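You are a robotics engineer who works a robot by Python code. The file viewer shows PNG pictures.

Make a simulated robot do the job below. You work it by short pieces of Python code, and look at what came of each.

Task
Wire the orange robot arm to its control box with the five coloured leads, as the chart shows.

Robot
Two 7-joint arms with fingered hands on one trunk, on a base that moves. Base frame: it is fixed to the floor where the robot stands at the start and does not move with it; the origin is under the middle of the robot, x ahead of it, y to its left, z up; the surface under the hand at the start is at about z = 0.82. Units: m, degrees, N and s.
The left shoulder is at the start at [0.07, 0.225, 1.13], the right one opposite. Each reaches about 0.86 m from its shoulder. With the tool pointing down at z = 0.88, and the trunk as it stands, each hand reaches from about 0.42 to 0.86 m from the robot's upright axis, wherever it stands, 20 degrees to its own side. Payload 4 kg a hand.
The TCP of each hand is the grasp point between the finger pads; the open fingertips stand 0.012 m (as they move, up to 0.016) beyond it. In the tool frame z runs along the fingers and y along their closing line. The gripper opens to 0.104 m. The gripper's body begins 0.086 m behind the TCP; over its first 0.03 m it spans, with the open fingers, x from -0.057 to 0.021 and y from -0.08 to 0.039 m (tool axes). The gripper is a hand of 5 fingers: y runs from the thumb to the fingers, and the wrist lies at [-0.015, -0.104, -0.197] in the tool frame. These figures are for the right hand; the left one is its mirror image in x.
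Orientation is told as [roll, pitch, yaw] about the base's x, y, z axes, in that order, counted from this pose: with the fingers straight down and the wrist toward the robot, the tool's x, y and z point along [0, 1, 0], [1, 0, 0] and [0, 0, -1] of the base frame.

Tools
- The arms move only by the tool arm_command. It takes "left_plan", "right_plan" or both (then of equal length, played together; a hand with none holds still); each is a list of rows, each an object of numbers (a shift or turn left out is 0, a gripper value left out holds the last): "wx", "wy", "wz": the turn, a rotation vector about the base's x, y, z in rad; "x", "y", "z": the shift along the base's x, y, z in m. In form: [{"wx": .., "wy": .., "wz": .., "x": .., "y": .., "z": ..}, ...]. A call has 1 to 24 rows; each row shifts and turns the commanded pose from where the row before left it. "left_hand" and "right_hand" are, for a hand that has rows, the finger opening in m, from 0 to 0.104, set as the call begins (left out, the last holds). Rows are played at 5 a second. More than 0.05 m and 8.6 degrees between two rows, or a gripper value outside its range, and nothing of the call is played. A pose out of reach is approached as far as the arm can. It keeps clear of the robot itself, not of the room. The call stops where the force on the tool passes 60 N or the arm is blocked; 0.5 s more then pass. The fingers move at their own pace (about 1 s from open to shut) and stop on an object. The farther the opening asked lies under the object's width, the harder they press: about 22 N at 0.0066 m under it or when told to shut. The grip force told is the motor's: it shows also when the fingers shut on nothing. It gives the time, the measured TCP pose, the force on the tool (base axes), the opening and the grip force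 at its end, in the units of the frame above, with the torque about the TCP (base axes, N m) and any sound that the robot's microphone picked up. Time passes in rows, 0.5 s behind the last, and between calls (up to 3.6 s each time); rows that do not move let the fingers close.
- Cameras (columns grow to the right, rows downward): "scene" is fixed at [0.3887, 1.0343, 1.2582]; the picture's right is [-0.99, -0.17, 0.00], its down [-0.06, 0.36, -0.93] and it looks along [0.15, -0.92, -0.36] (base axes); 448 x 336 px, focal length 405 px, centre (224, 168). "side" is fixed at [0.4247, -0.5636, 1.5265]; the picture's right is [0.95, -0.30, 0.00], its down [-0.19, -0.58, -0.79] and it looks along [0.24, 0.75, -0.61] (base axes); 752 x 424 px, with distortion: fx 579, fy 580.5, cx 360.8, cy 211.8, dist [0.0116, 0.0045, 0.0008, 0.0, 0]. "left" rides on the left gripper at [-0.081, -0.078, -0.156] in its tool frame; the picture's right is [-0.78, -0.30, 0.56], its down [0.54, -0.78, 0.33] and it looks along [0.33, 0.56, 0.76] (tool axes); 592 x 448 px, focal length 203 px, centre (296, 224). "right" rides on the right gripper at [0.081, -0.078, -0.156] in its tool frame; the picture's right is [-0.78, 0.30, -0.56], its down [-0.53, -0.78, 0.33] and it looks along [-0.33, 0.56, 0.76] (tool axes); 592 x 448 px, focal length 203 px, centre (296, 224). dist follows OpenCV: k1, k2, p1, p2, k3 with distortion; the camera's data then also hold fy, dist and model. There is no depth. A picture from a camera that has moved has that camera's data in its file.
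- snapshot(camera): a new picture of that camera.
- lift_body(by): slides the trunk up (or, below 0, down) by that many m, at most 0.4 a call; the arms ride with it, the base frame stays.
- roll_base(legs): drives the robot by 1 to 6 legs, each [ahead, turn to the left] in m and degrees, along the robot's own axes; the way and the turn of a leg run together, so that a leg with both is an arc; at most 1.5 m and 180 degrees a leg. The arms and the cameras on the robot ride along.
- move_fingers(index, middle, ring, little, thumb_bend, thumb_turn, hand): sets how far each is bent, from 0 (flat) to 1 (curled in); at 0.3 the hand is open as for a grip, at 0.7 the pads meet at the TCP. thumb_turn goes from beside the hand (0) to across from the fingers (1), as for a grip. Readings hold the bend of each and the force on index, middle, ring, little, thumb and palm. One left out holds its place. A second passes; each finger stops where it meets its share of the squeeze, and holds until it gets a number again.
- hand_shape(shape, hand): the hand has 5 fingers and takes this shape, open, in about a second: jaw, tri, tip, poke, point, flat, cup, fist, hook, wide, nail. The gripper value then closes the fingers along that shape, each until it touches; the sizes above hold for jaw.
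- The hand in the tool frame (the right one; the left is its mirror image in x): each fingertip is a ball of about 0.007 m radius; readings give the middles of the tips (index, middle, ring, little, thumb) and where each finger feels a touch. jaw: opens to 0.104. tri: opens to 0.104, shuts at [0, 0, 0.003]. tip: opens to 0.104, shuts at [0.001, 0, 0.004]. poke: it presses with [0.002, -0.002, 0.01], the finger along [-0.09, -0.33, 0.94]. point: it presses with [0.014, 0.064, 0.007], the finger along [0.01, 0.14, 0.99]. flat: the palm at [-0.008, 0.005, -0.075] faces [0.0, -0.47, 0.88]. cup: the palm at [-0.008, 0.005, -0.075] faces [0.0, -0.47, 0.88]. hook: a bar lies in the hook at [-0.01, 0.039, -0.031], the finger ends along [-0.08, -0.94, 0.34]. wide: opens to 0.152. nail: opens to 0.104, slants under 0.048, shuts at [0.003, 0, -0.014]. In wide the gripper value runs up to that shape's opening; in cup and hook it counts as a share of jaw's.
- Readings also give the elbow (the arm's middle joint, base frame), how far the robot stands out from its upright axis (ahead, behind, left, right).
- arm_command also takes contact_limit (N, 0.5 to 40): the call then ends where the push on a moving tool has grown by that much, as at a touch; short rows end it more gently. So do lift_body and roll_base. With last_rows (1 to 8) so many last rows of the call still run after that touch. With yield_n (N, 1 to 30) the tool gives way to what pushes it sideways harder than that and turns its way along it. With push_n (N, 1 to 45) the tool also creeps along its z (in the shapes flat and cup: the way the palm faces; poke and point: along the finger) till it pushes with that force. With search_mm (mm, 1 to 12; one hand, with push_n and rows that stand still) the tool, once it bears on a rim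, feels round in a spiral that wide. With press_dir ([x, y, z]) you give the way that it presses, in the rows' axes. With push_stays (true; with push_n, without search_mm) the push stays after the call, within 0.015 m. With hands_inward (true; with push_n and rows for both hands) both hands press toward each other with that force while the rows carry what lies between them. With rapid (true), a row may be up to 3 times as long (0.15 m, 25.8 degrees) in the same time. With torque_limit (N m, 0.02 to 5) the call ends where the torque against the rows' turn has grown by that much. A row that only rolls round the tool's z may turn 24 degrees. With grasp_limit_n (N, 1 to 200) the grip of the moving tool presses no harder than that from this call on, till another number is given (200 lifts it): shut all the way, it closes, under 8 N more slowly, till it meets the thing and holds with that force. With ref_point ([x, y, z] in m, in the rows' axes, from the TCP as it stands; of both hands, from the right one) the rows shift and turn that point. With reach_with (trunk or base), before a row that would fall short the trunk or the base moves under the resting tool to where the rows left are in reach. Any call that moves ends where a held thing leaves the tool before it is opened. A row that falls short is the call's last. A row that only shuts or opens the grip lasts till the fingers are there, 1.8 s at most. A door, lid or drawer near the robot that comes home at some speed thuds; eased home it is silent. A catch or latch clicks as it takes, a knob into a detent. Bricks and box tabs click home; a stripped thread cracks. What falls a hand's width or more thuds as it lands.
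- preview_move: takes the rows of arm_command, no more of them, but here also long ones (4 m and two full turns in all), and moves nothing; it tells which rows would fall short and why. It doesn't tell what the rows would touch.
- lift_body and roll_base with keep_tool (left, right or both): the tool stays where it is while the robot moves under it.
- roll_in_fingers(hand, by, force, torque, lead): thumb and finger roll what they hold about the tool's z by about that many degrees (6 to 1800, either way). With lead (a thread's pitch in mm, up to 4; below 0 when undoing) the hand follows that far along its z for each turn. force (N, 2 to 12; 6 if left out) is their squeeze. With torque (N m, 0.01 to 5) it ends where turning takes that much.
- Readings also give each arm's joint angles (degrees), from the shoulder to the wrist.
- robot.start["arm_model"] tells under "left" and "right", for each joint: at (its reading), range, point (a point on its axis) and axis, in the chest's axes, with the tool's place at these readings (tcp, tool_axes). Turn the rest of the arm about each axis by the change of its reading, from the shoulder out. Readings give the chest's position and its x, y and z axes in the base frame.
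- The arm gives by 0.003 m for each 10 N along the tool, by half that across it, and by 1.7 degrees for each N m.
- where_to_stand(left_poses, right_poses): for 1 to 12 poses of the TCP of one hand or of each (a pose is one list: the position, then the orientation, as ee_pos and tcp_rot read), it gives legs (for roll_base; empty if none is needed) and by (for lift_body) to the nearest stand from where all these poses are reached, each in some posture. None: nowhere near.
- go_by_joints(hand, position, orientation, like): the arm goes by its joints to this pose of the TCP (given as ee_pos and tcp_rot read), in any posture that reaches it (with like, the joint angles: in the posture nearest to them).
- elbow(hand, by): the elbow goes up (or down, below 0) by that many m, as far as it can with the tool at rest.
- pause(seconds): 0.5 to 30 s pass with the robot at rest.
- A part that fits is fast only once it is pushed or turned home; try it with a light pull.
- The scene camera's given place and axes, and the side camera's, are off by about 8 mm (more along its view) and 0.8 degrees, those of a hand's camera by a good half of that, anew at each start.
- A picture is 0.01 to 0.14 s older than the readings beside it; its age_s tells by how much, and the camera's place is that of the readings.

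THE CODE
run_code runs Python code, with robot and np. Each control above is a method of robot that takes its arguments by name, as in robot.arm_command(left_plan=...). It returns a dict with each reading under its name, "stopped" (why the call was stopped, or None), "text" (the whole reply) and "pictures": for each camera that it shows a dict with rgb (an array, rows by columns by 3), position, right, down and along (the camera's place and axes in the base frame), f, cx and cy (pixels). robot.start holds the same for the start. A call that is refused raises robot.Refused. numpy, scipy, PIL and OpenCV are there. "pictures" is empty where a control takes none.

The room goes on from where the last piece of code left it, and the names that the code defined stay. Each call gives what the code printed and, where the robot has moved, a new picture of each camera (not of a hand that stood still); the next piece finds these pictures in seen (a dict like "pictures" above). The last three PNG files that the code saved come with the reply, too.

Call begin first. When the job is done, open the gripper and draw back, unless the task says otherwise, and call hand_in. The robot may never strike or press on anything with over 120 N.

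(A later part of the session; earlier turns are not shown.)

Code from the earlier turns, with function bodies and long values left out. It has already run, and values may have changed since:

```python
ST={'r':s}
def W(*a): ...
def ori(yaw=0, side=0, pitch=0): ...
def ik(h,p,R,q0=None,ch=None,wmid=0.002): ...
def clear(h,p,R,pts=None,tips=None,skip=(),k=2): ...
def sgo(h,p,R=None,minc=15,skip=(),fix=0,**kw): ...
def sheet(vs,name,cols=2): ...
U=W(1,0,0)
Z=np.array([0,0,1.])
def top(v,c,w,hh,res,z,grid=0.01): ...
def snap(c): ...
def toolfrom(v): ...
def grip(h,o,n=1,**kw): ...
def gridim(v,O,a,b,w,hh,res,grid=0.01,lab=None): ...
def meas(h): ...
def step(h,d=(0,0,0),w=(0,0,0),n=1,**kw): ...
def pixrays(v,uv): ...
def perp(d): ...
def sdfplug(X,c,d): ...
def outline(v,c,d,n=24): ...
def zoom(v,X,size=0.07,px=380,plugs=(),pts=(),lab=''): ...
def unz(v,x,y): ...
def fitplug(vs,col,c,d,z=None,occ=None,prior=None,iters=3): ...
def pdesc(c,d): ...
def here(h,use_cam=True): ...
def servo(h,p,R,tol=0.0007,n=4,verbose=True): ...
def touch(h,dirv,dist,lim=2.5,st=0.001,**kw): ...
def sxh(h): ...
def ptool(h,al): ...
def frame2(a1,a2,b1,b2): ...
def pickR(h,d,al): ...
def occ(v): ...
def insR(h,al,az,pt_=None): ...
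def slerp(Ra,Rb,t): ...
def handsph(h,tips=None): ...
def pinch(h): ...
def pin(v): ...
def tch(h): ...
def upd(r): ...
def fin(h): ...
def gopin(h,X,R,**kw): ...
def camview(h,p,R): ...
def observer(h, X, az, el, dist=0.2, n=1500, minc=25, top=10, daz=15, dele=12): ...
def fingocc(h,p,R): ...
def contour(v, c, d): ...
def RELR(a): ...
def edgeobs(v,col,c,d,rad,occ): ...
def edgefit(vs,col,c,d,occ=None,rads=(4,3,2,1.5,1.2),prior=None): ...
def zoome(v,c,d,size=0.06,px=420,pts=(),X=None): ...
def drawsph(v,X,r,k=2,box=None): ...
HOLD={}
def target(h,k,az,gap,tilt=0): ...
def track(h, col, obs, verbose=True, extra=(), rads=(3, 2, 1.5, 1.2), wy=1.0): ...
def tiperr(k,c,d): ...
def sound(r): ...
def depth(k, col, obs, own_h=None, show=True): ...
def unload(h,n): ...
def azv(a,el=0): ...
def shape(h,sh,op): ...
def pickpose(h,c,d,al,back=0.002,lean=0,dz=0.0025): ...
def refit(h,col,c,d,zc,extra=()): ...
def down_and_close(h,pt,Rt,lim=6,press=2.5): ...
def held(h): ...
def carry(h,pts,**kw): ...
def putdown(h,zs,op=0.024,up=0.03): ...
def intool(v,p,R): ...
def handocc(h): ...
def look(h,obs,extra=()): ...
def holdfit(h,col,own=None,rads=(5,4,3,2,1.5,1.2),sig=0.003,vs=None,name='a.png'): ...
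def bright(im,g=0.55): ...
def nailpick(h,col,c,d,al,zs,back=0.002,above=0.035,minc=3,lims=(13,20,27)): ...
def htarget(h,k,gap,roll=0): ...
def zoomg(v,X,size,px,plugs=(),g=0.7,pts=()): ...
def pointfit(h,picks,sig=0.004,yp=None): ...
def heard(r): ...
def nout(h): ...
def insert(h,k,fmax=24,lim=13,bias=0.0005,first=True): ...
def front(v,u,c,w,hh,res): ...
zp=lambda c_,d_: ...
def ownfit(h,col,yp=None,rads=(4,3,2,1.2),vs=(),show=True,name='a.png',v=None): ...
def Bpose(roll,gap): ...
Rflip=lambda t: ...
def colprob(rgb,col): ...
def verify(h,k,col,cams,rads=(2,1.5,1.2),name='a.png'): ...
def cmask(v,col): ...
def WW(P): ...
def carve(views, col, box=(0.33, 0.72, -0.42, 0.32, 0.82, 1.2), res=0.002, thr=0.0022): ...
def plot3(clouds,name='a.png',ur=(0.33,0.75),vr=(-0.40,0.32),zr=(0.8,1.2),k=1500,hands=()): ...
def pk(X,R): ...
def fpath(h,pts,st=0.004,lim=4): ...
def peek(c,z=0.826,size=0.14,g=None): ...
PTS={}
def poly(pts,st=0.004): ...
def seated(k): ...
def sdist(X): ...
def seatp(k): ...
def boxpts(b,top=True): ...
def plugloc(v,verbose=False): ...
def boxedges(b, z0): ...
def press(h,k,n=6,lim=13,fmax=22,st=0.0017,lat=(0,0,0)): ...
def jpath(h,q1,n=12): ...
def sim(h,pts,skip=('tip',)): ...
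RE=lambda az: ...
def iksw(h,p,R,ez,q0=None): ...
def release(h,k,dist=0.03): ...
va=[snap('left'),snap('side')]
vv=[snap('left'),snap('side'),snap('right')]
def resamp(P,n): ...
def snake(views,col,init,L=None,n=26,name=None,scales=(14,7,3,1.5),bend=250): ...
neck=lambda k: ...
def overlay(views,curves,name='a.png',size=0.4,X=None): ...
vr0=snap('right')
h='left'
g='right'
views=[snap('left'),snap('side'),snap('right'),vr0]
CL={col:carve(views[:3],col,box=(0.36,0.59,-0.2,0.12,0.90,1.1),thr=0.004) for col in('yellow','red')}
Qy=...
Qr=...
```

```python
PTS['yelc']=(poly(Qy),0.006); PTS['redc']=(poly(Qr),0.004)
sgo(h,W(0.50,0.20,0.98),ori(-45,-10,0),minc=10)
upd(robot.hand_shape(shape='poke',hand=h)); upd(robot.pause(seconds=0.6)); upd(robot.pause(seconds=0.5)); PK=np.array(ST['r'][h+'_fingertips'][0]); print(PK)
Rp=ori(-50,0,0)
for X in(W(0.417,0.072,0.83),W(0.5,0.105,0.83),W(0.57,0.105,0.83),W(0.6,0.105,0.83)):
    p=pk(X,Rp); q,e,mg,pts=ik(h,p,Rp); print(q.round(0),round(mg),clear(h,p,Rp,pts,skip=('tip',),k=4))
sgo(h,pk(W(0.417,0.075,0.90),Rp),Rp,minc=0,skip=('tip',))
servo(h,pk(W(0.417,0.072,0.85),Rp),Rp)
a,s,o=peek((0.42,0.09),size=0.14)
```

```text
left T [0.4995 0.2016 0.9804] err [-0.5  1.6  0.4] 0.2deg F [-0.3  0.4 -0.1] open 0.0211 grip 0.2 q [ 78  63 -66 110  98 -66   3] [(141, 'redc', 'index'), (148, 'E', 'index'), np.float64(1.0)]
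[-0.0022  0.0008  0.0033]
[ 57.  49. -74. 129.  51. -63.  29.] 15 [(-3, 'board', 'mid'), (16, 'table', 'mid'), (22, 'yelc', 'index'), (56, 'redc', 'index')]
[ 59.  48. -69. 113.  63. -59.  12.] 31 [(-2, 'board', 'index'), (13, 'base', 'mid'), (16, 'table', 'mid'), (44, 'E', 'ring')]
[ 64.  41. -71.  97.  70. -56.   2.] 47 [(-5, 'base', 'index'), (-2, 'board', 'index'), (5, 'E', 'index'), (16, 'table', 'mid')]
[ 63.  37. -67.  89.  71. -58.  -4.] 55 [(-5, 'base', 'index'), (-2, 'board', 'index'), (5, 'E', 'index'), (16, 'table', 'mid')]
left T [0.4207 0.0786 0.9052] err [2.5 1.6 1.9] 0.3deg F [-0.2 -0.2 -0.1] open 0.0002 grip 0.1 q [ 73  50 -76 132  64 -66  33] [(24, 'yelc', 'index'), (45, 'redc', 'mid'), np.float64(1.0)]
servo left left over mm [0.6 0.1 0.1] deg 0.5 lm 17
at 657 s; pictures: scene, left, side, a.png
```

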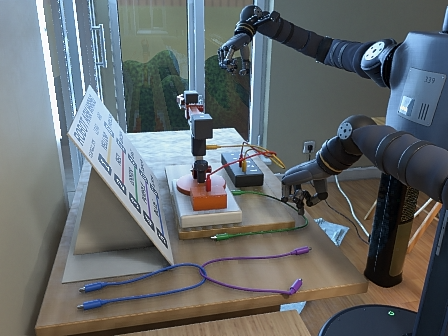

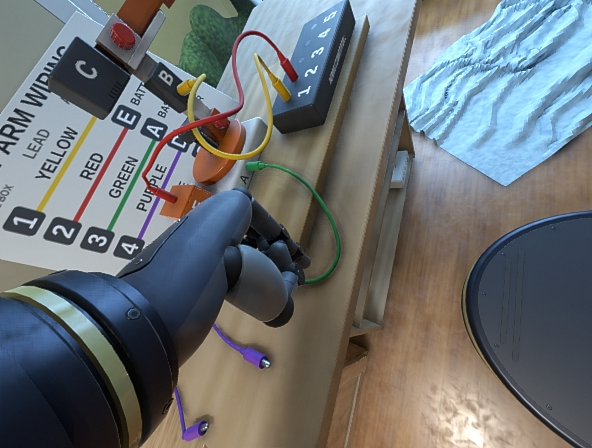

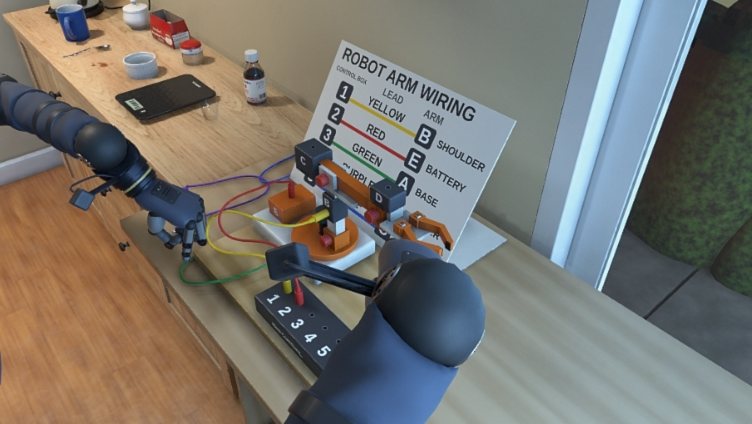

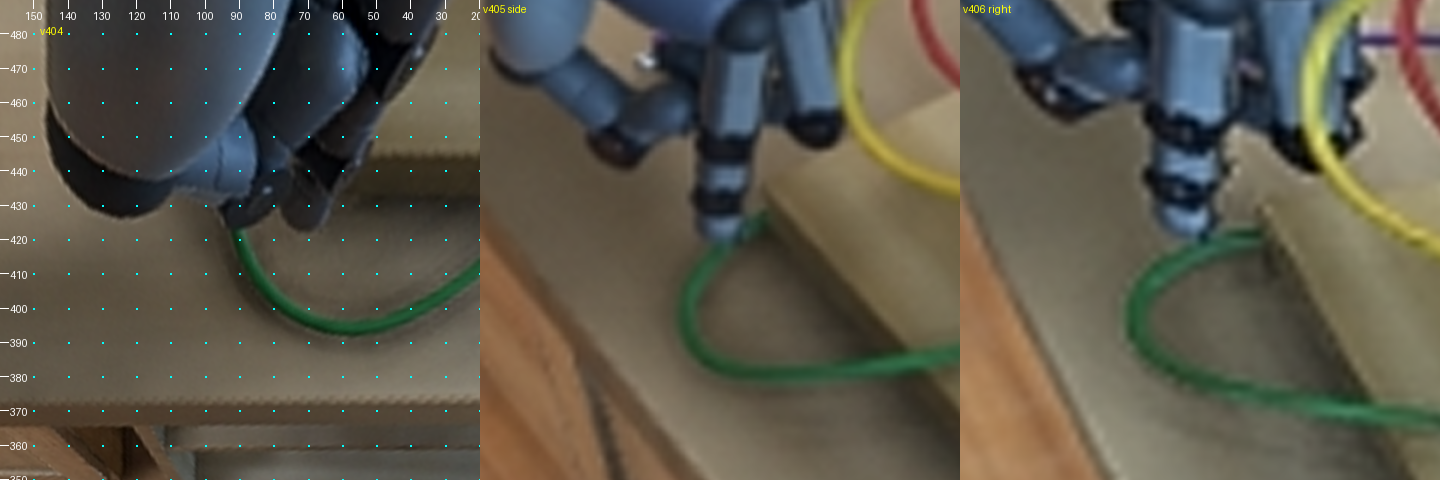

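```python
Rp=ori(-40,0,-15); sgo(h,pk(W(0.416,0.072,0.845),Rp),Rp,minc=-20,skip=('tip',),step=0.01)
fpath(h,[W(0.416,0.072,0.8285)],st=0.002,lim=2.5)
fpath(h,[W(0.417,0.10,0.828),W(0.425,0.125,0.828),W(0.47,0.135,0.828),W(0.50,0.135,0.828)],lim=3.5)
a,s,o=peek((0.52,0.13),size=0.26)
```

```text
left T [0.4137 0.0717 0.849 ] err [-2.5 -3.   1. ] 0.4deg F [-0.4 -0.1 -1.3] open 0.0002 grip 0.1 q [ 53  55 -77 138  24 -56  51] [(16, 'board', 'mid'), (34, 'table', 'thumb'), np.float64(0.83)]
finger [0.4158 0.0726 0.8282] F [-0.6 -0.3 -0.7] [0.0, 0.1, 0.1, 0.0, 0.0, 0.0]
finger [0.5007 0.1332 0.8277] F [-0.2 -0.5  0.6] [0.0, 0.0, 0.1, 0.0, 0.1, 0.0]
at 668 s; pictures: scene, left, side, a.png
```

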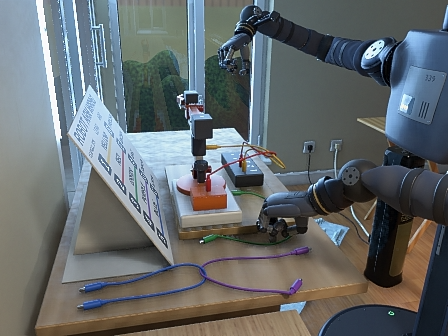

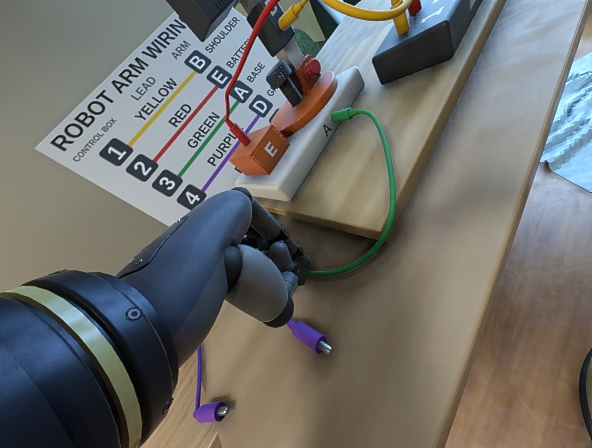

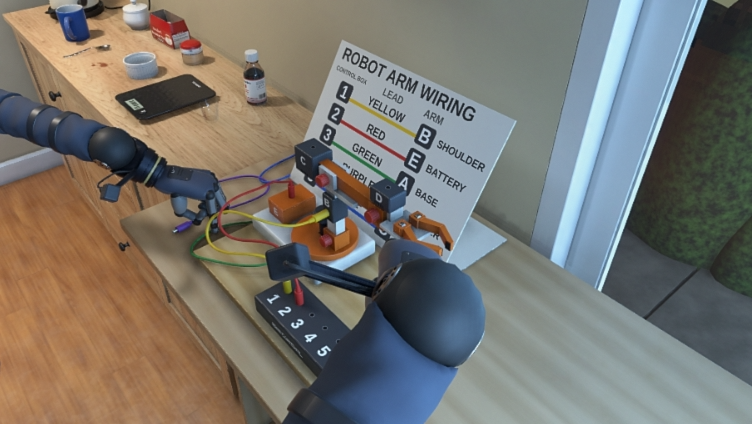

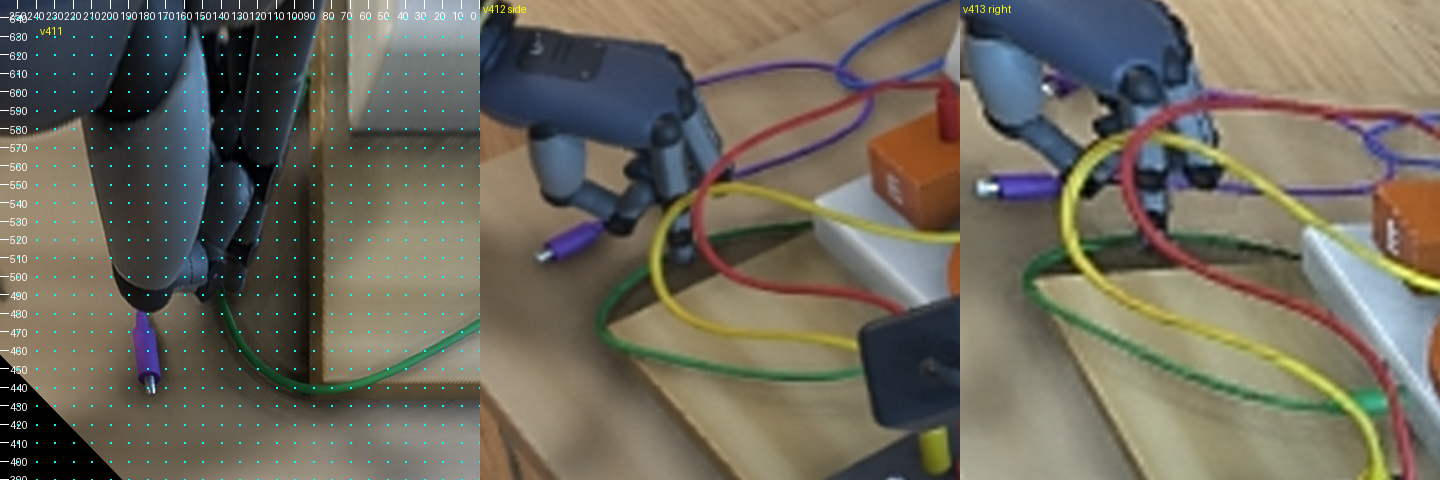

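```python
fpath(h,[W(0.498,0.129,0.831),W(0.497,0.128,0.86)],lim=4)
sgo(h,W(0.53,0.27,0.96),ori(-60,-15,-10),minc=-20,skip=('tip',))
a=snap(h); top(a,(0.55,0.13),0.30,0.36,0.0004,0.824,0.02).save('a.png')
```

```text
finger [0.4966 0.1292 0.8599] F [-0.5 -0.4 -0.2] [0.0, 0.0, 0.1, 0.0, 0.0, 0.0]
left T [0.5303 0.27   0.9624] err [0.3 0.  2.4] 0.7deg F [ 0.3 -0.3 -0.6] open 0.0002 grip 0.1 q [ 76  65 -72  88 126 -68 -41] [(63, 'table', 'thumb'), (68, 'board', 'index'), np.float64(0.17)]
at 672 s; pictures: scene, left, side, a.png
```

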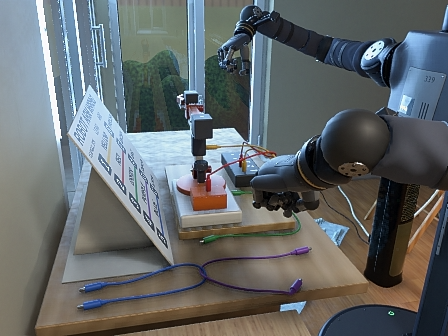

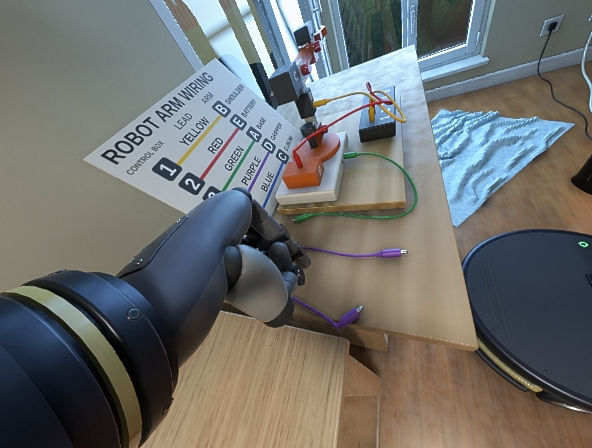

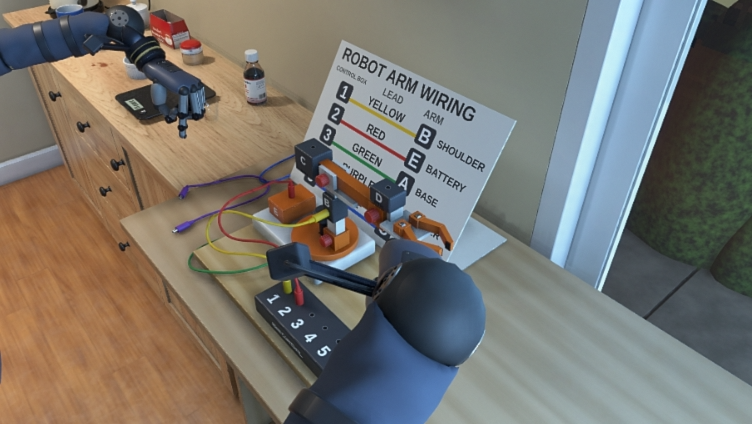

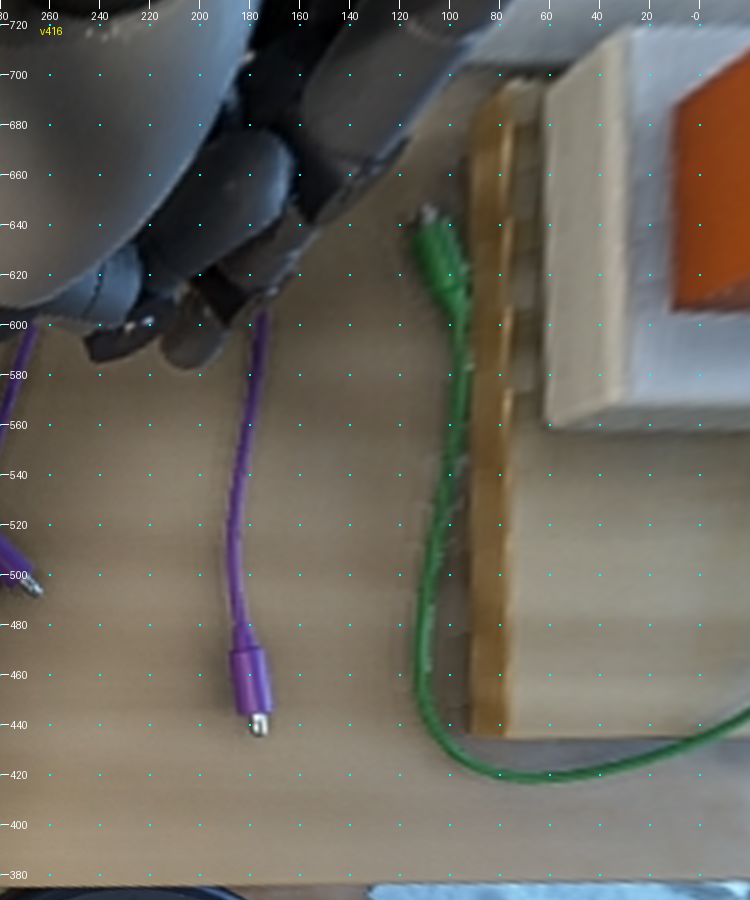

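```python
Rp=ori(-55,0,-10)
sgo(h,pk(W(0.45,0.11,0.89),Rp),Rp,minc=0,skip=('tip',))
servo(h,pk(W(0.448,0.0995,0.85),Rp),Rp)
fpath(h,[W(0.448,0.0995,0.8285)],st=0.002,lim=2.5)
fpath(h,[W(0.435,0.115,0.828),W(0.405,0.14,0.828),W(0.395,0.16,0.828)],lim=3.5)
a,s,o=peek((0.48,0.13),size=0.26)
```

```text
left T [0.4503 0.113  0.893 ] err [-0.7  0.7 -0.1] 0.3deg F [0.5 0.5 0.2] open 0.0002 grip 0.0 q [ 75  62 -84 128  68 -42  16] [(61, 'board', 'index'), (61, 'yelc', 'index'), np.float64(1.0)]
servo left left over mm [0.4 0.7 0. ] deg 0.4 lm 17
finger [0.4484 0.0999 0.8291] F [0.3 0.8 1. ] [1.1, 0.1, 0.1, 0.0, 0.0, 0.0]
STOPPED: stopped in row 12 (left hand): the force on the tool changed by as much as was asked; the commanded pose now lies on the row's line, as far along as t
stopped in row 12 (left hand): the force on the tool changed by as much as was asked; the commanded pose now lies on the row's line, as far along as the tool got
finger [0.4212 0.1261 0.8279] F [-0.   0.2  1.4] [0.0, 0.0, 0.0, 0.0, 0.0, 0.0]
at 681 s; pictures: scene, left, side, a.png
```

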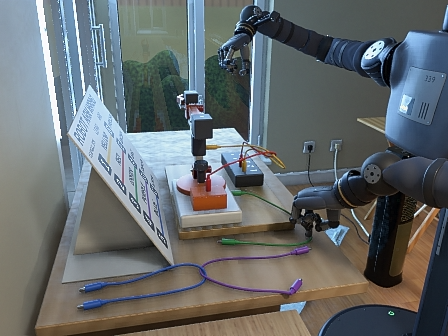

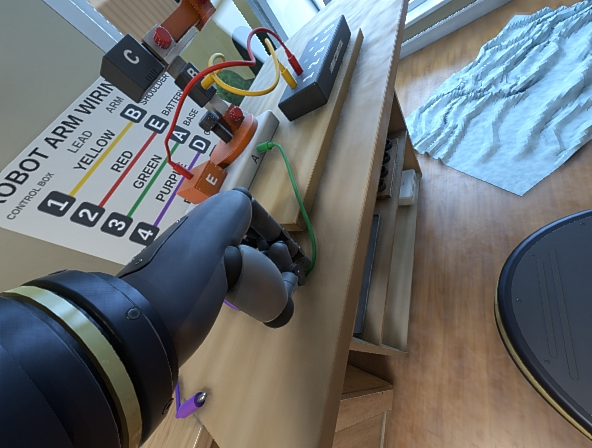

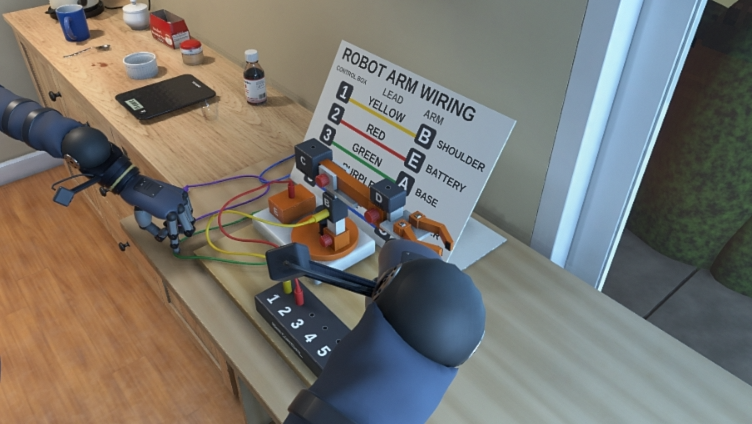

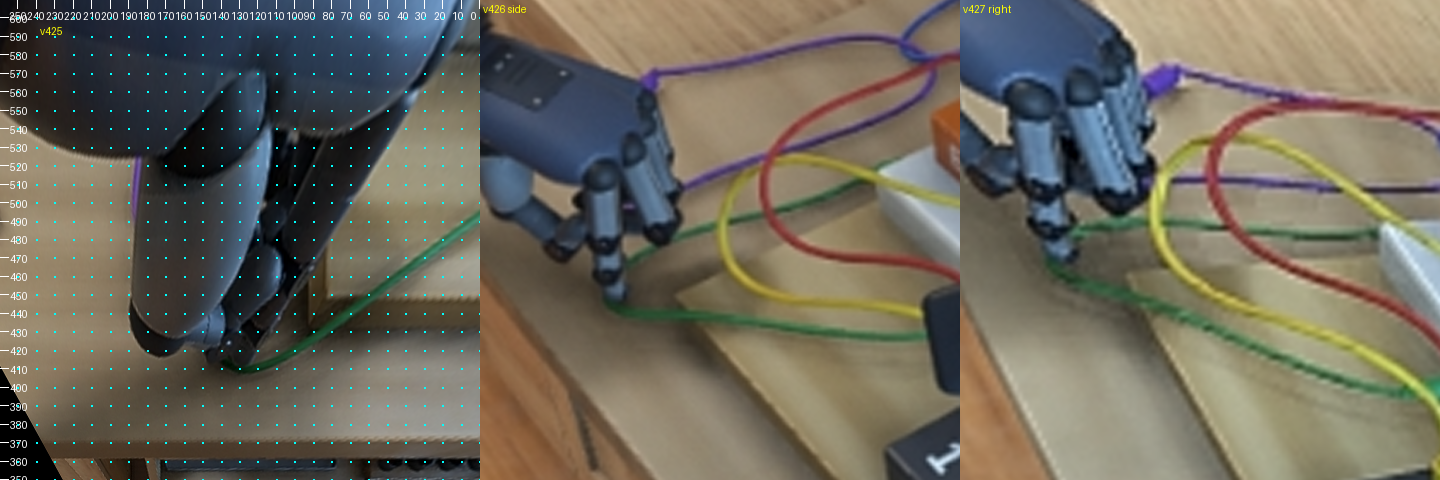

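```python
fpath(h,[W(0.425,0.121,0.831),W(0.427,0.119,0.865)],lim=4)
sgo(h,W(0.53,0.27,0.96),ori(-60,-15,-10),minc=-20,skip=('tip',))
a=snap(h); sheet([top(a,(0.52,0.13),0.26,0.30,0.0005,0.824,0.02),zoomg(a,seatp('A')[0],0.07,400,[seatp('A')]),zoomg(snap(g),seatp('A')[0],0.07,400,[seatp('A')])],'a.png',3)
```

```text
finger [0.4276 0.1193 0.8644] F [-0.8 -0.4 -0.4] [0.1, 0.0, 0.0, 0.0, 0.0, 0.0]
left T [0.5282 0.269  0.9607] err [-1.8 -1.   0.7] 0.5deg F [-0.  -0.5 -0.4] open 0.0002 grip 0.0 q [ 78  66 -74  88 126 -67 -41] [(63, 'board', 'index'), (66, 'table', 'mid'), np.float64(0.17)]
at 690 s; pictures: scene, left, side, a.png
```

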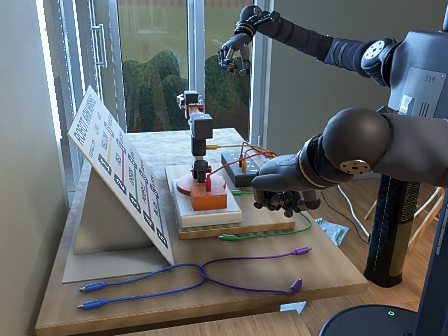

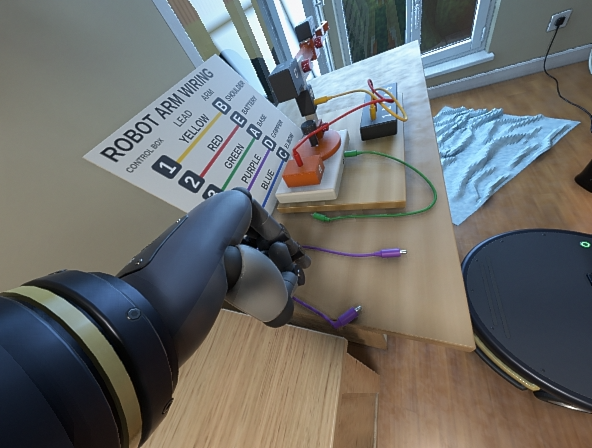

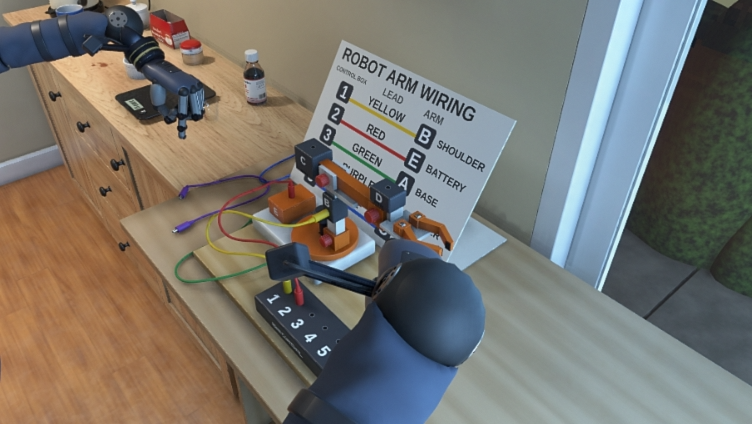

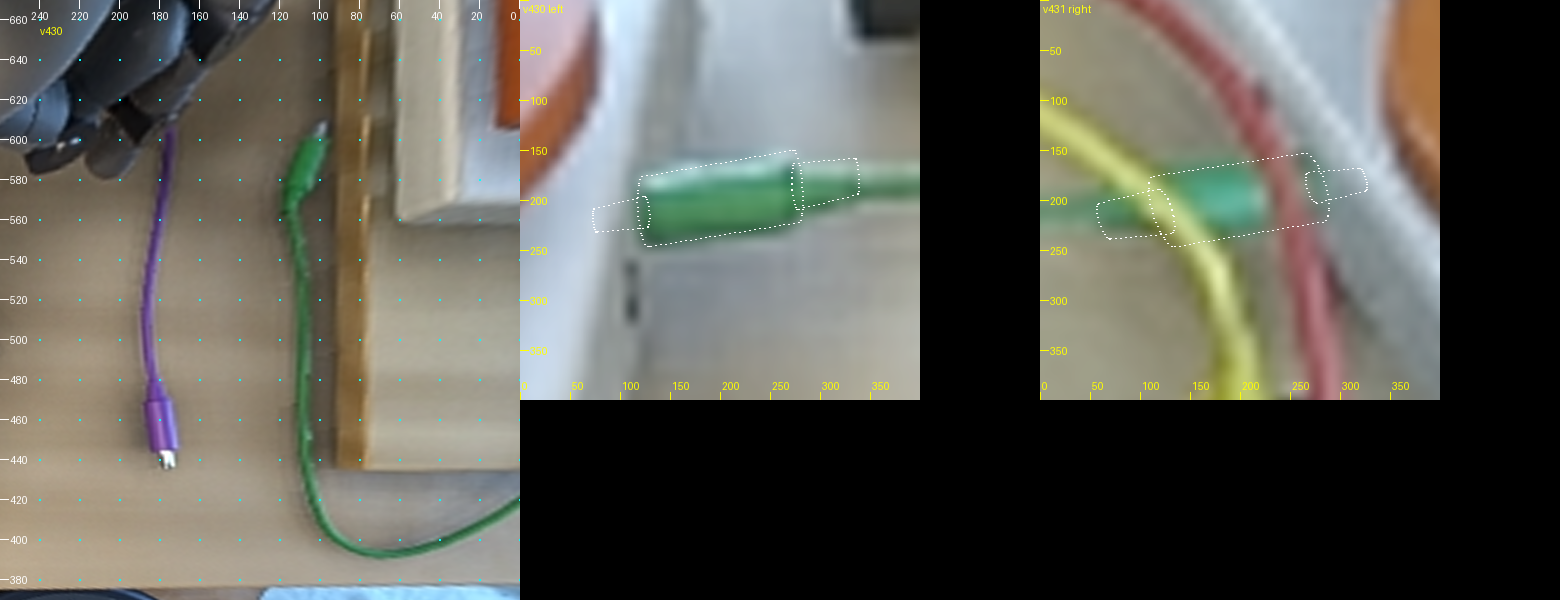

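```python
Rp=ori(-20,-12,-12)
p=pk(W(0.563,0.1,0.828),Rp); q,e,mg,pts=ik(h,p,Rp); print(q.round(0),round(mg),clear(h,p,Rp,pts,skip=('tip',),k=5))
sgo(h,pk(W(0.563,0.115,0.90),Rp),Rp,minc=0,skip=('tip',))
servo(h,pk(W(0.563,0.1015,0.86),Rp),Rp)
fpath(h,[W(0.563,0.1012,0.8295)],st=0.002,lim=2.5)
def scn(X,size=0.2,px=560):
    v=snap('scene'); return bright(zoom(v,X,size,px),0.8)
a=snap(h); sheet([zoom(a,W(0.57,0.11,0.826),0.14,560),scn(W(0.56,0.11,0.85))],'a.png',2)
```

```text
[ 55.  48. -70. 110.  39. -47.  51.] 34 [(2, 'board', 'index'), (10, 'base', 'index'), (15, 'table', 'mid'), (24, 'E', 'index'), (59, 'plugE', 'index')]
left T [0.5624 0.1194 0.9047] err [-0.3  1.3  2.2] 0.4deg F [ 0.4 -0.4  0.2] open 0.0002 grip 0.1 q [ 79  54 -88 114  52 -44  56] [(42, 'E', 'index'), (52, 'base', 'index'), np.float64(1.0)]
servo left left over mm [-0.  -0.4  0.1] deg 0.5 lm 15
finger [0.5615 0.1004 0.8306] F [ 1.4 -0.5  0.1] [0.2, 0.0, 0.1, 0.1, 0.1, 0.0]
at 700 s; pictures: scene, left, side, a.png
```

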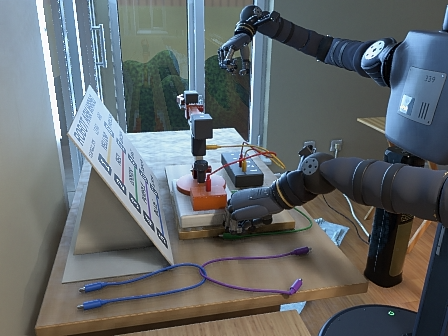

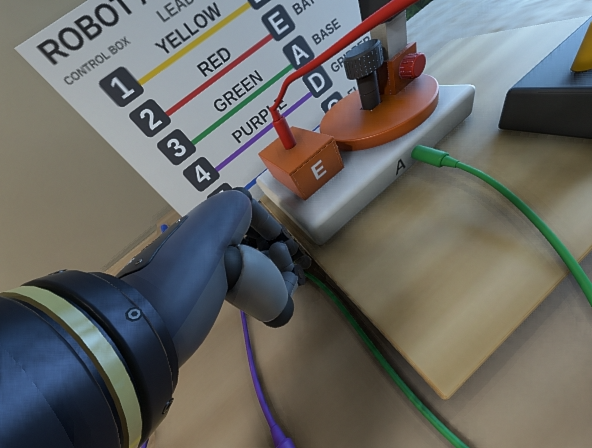

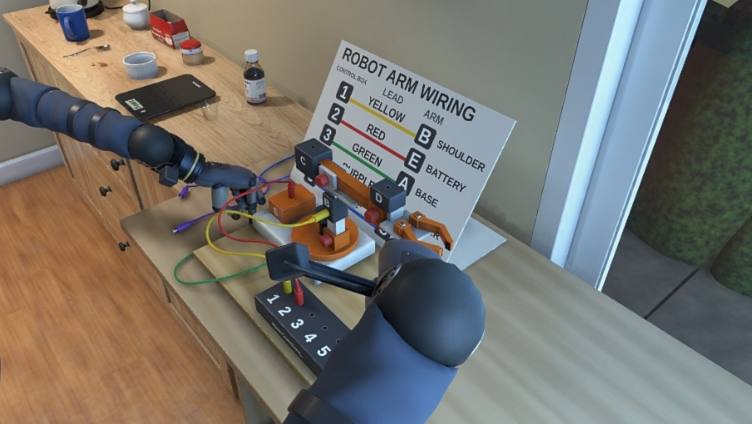

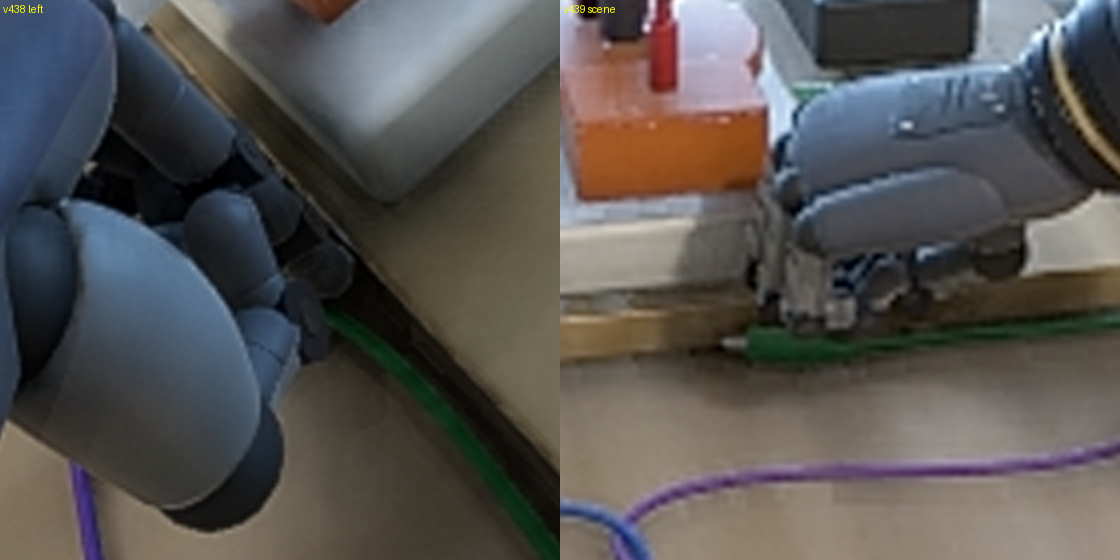

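```python
fpath(h,[W(0.561,0.110,0.8285),W(0.552,0.132,0.8285)],lim=3.5)
a=snap(h); sheet([zoom(a,W(0.57,0.12,0.826),0.14,560),scn(W(0.56,0.12,0.84),0.16)],'a.png',2)
```

```text
finger [0.5508 0.1327 0.8278] F [-0.1 -0.3  0.2] [0.1, 0.0, 0.0, 0.0, 0.0, 0.0]
at 702 s; pictures: scene, left, side, a.png
```

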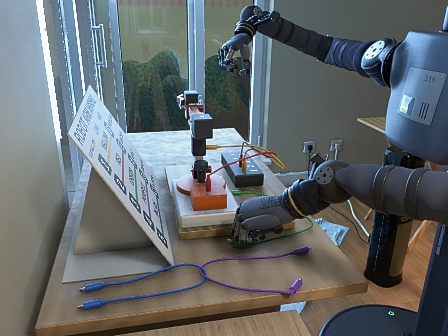

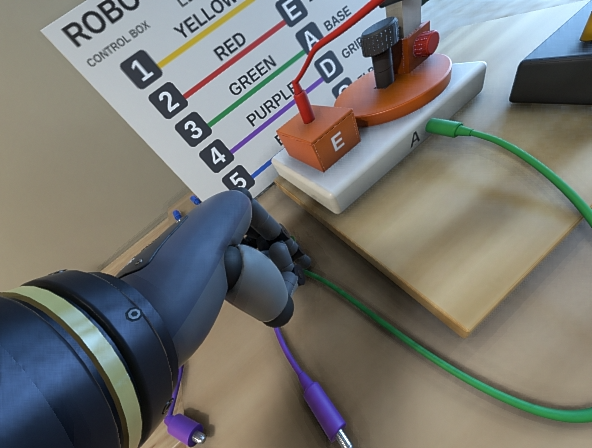

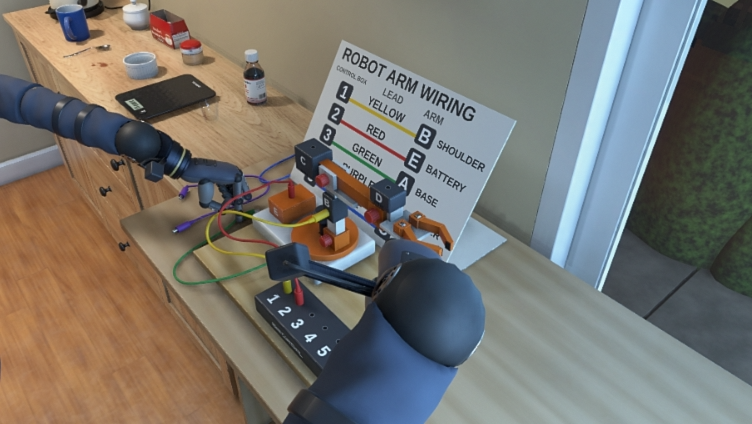

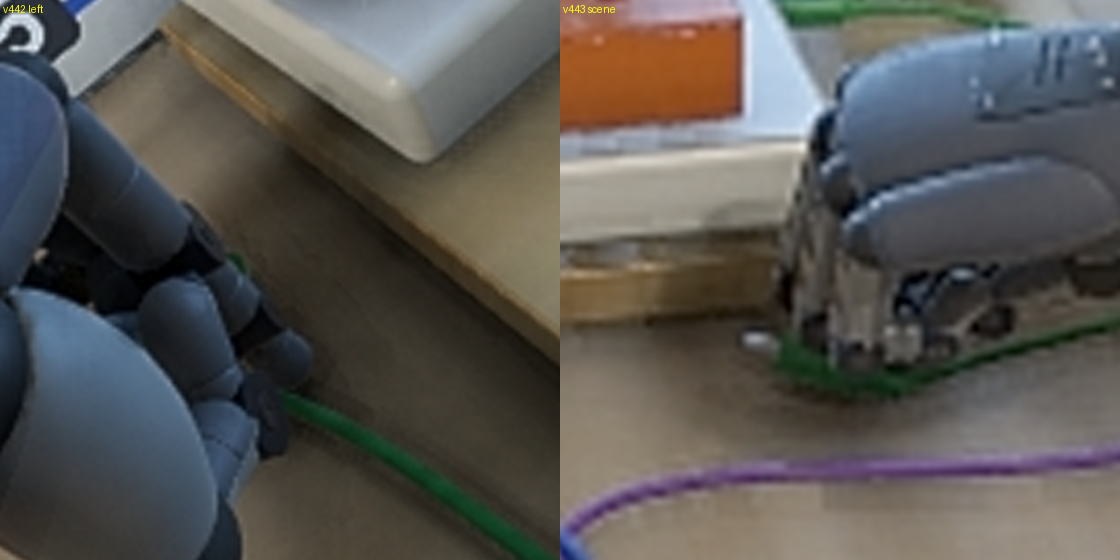

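```python
fpath(h,[W(0.555,0.122,0.829),W(0.571,0.112,0.829),W(0.581,0.125,0.829),W(0.582,0.14,0.829)],lim=3.5)
i1=scn(W(0.56,0.13,0.84),0.16)
fpath(h,[W(0.577,0.151,0.829),W(0.570,0.158,0.829)],lim=3.5)
fpath(h,[W(0.574,0.156,0.832),W(0.576,0.155,0.865)],lim=3.5)
sgo(h,W(0.56,0.29,0.96),ori(-60,-15,-10),minc=-20,skip=('tip',))
a=snap(h); sheet([top(a,(0.54,0.13),0.26,0.28,0.0005,0.824,0.02),i1,scn(W(0.56,0.13,0.84),0.16)],'a.png',3)
```

```text
finger [0.5831 0.1386 0.8306] F [-0.4 -0.1  0. ] [0.2, 0.1, 0.0, 0.0, 0.0, 0.0]
finger [0.5703 0.1596 0.8282] F [ 0.2 -0.1  0. ] [0.1, 0.0, 0.0, 0.1, 0.1, 0.0]
finger [0.5757 0.1548 0.8648] F [-0.9 -0.2 -0.4] [0.0, 0.0, 0.1, 0.0, 0.0, 0.1]
left T [0.5573 0.2893 0.9625] err [-2.7 -0.7  2.5] 0.1deg F [0.6 0.1 0.8] open 0.0002 grip 0.0 q [ 82  62 -78  78 129 -71 -47] [(66, 'table', 'mid'), (91, 'base', 'index'), np.float64(0.17)]
at 712 s; pictures: scene, left, side, a.png
```

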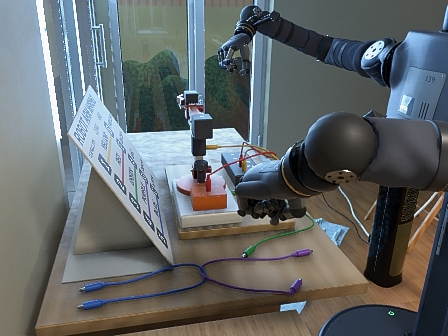

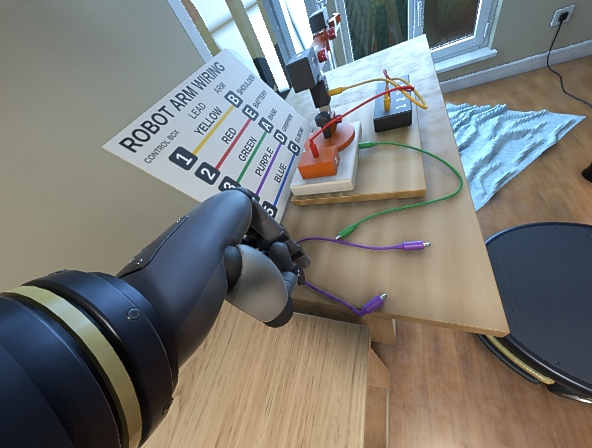

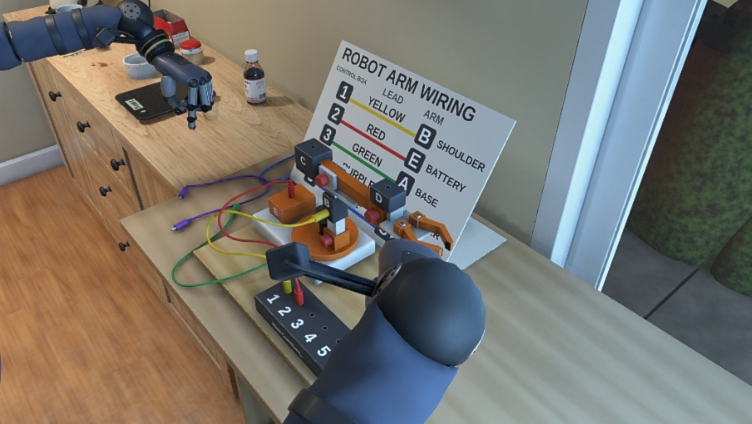

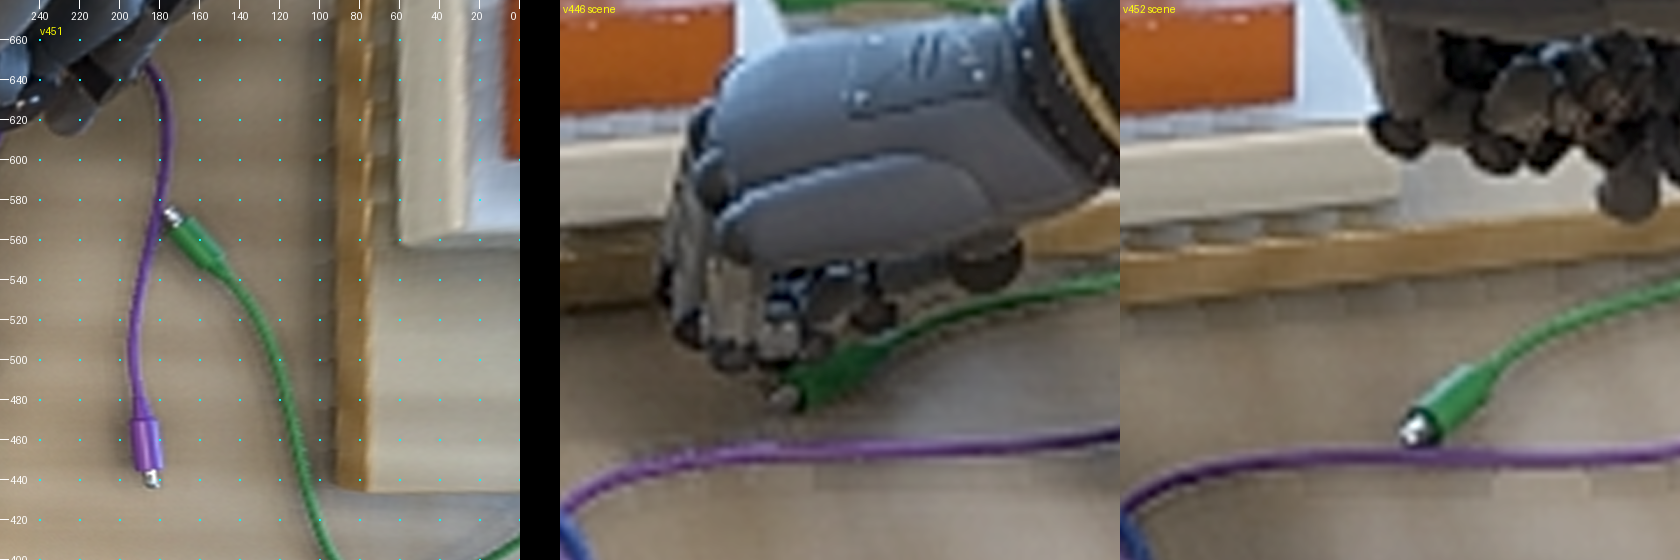

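```python
c,d,info=edgefit([a,snap('side'),snap('right')],'green',W(0.561,0.162,0.826),azv(45,0),prior=lambda c_,d_:np.r_[(c_[2]-0.826)/0.0005,d_[2]/0.03]); print(pdesc(c,d),info); G2=(c,d)
hh='right'
for al in(66,75):
  for az in(45,60,75,90):
    p,R=pickpose(hh,c,azv(az,0),al); q,e,mg,pts=ik(hh,p,R,[71,-3,-68,101,35,-108,72]); print('pick',al,az,q.round(0),round(e,1),round(mg),clear(hh,p,R,pts,skip=('tip',),k=4))
HOLD[hh]=(np.array([0.0034,-0.0018,-0.0092]),ptool(hh,68))
for az in(30,40,50,60):
    p,R=target(hh,'3',az,-0.009); q,e,mg,pts=ik(hh,p,R,[55,60,-65,100,36,-33,-50]); print('ins',az,q.round(0),round(e,1),round(mg),clear(hh,p,R,pts,tips=0.008,k=4))
```

```text
c [0.5567 0.162  0.8253] d [0.711 0.699 0.072] az 44.5 el 4.1 n [67, 48, 65] med 0.16 tipsd 0.40mm angsd 0.9 bias [ 0.12  0.02 -0.01]
pick 66 45 [ 62. -13. -83.  70.  17. -97. 130.] 0.0 10 [(4, 'table', 'index'), (7, 'board', 'c_little'), (16, 'base', 'c_ring'), (18, 'yelc', 'fore')]
pick 66 60 [ 61.  -7. -81.  78.  16. -88. 118.] 0.0 16 [(2, 'board', 'c_little'), (4, 'base', 'c_little'), (4, 'table', 'index'), (6, 'yelc', 'fore')]
pick 66 75 [ 61.  -1. -80.  83.  20. -78. 105.] 0.0 22 [(-4, 'base', 'c_little'), (-3, 'yelc', 'fore'), (0, 'redc', 'fore'), (1, 'board', 'c_little')]
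pick 66 90 [ 61.   3. -79.  84.  27. -66.  90.] 0.0 26 [(-19, 'redc', 'fore'), (-19, 'yelc', 'fore'), (-3, 'base', 'c_little'), (4, 'table', 'index')]
pick 75 45 [ 71. -17. -91.  62.  34. -97. 129.] 0.0 6 [(4, 'table', 'index'), (9, 'board', 'c_little'), (22, 'base', 'c_little'), (22, 'other', 'cam')]
pick 75 60 [ 67. -11. -85.  71.  26. -92. 115.] 0.0 12 [(4, 'table', 'index'), (5, 'board', 'c_little'), (8, 'base', 'c_little'), (13, 'yelc', 'fore')]
pick 75 75 [ 68.  -5. -86.  77.  29. -82. 104.] 0.0 18 [(4, 'board', 'c_little'), (4, 'table', 'index'), (5, 'redc', 'fore'), (6, 'base', 'c_little')]
pick 75 90 [ 67.  -0. -84.  80.  31. -72.  89.] 0.0 23 [(-3, 'yelc', 'fore'), (0, 'redc', 'fore'), (4, 'table', 'index'), (7, 'board', 'c_little')]
ins 30 [  13.   59.  -23.  112.  118.  -44. -140.] 0.0 32 [(8, 'cbox', 'tip_index'), (10, 'plug2', 'tip_index'), (19, 'redc', 'tip_index'), (29, 'table', 'cam')]
ins 40 [  30.   65.  -43.  105.  136.  -49. -156.] 0.0 16 [(8, 'cbox', 'tip_index'), (14, 'plug2', 'tip_index'), (22, 'redc', 'tip_index'), (29, 'table', 'cam')]
ins 50 [  28.   56.  -34.   97.  130.  -67. -155.] 0.0 17 [(8, 'cbox', 'tip_index'), (17, 'plug2', 'tip_index'), (25, 'redc', 'tip_index'), (29, 'table', 'cam')]
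ins 60 [  36.   53.  -39.   89.  133.  -79. -160.] 0.0 12 [(8, 'cbox', 'tip_index'), (19, 'plug2', 'tip_index'), (27, 'redc', 'tip_index'), (29, 'table', 'cam')]
at 712 s; pictures: none, as the robot has not moved
```

```python
sgo('left',W(0.63,0.36,1.02),ori(-70,-15,-10),minc=10); shape('left','nail',0.022)
h='right'; g='left'; c,d=G2; al=68
pt,Rt=pickpose(h,c,d,al)
path=[(W(0.48,-0.22,1.11),ori(25,15,-10)),(W(0.50,-0.03,1.08),ori(5,15,-5)),(W(0.52,0.11,1.0),slerp(ori(5,15,-5),Rt,0.6)),(c+Z*0.08-U*0.01,Rt),(c+Z*0.035,Rt)]
sim(h,path)
```

```text
left T [0.6311 0.3563 1.0155] err [ 1.1 -3.7 -4.5] 0.6deg F [ 0.1 -0.8 -0.2] open 0.0002 grip 0.0 q [  94   30  -79    8  126 -107  -77] [(111, 'bottle', 'tip_little'), (177, 'counter', 'tip_ring'), np.float64(1.0)]
[ 0.48 -0.22  1.11] ([(83, 'Dbox', 'c_ring'), (103, 'grip', 'c_ring'), np.float64(1.0)], 25, np.float64(0.0), array([ 87.,  72., -60., 119.,  96., -65.,  28.]))
[ 0.5  -0.03  1.08] ([(67, 'Cbox', 'index'), (79, 'arm', 'index'), np.float64(1.0)], 21, np.float64(0.0), array([106.,  37., -86., 119.,  69., -75.,  87.]))
[0.52 0.11 1.  ] ([(43, 'redc', 'c_little'), (69, 'yelc', 'c_little'), np.float64(1.0)], 25, np.float64(0.0), array([104.,   2., -98.,  99.,  60., -88., 131.]))
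[0.55 0.16 0.91] ([(38, 'redc', 'c_little'), (68, 'yelc', 'c_little'), np.float64(0.17)], 10, np.float64(0.0), array([ 84., -13., -94.,  75.,  45., -98., 140.]))
[0.56 0.16 0.86] ([(25, 'base', 'c_little'), (27, 'board', 'c_little'), np.float64(1.0)], 9, np.float64(0.0), array([ 73., -14., -89.,  70.,  31., -98., 134.]))
at 718 s; pictures: scene, left, side
```

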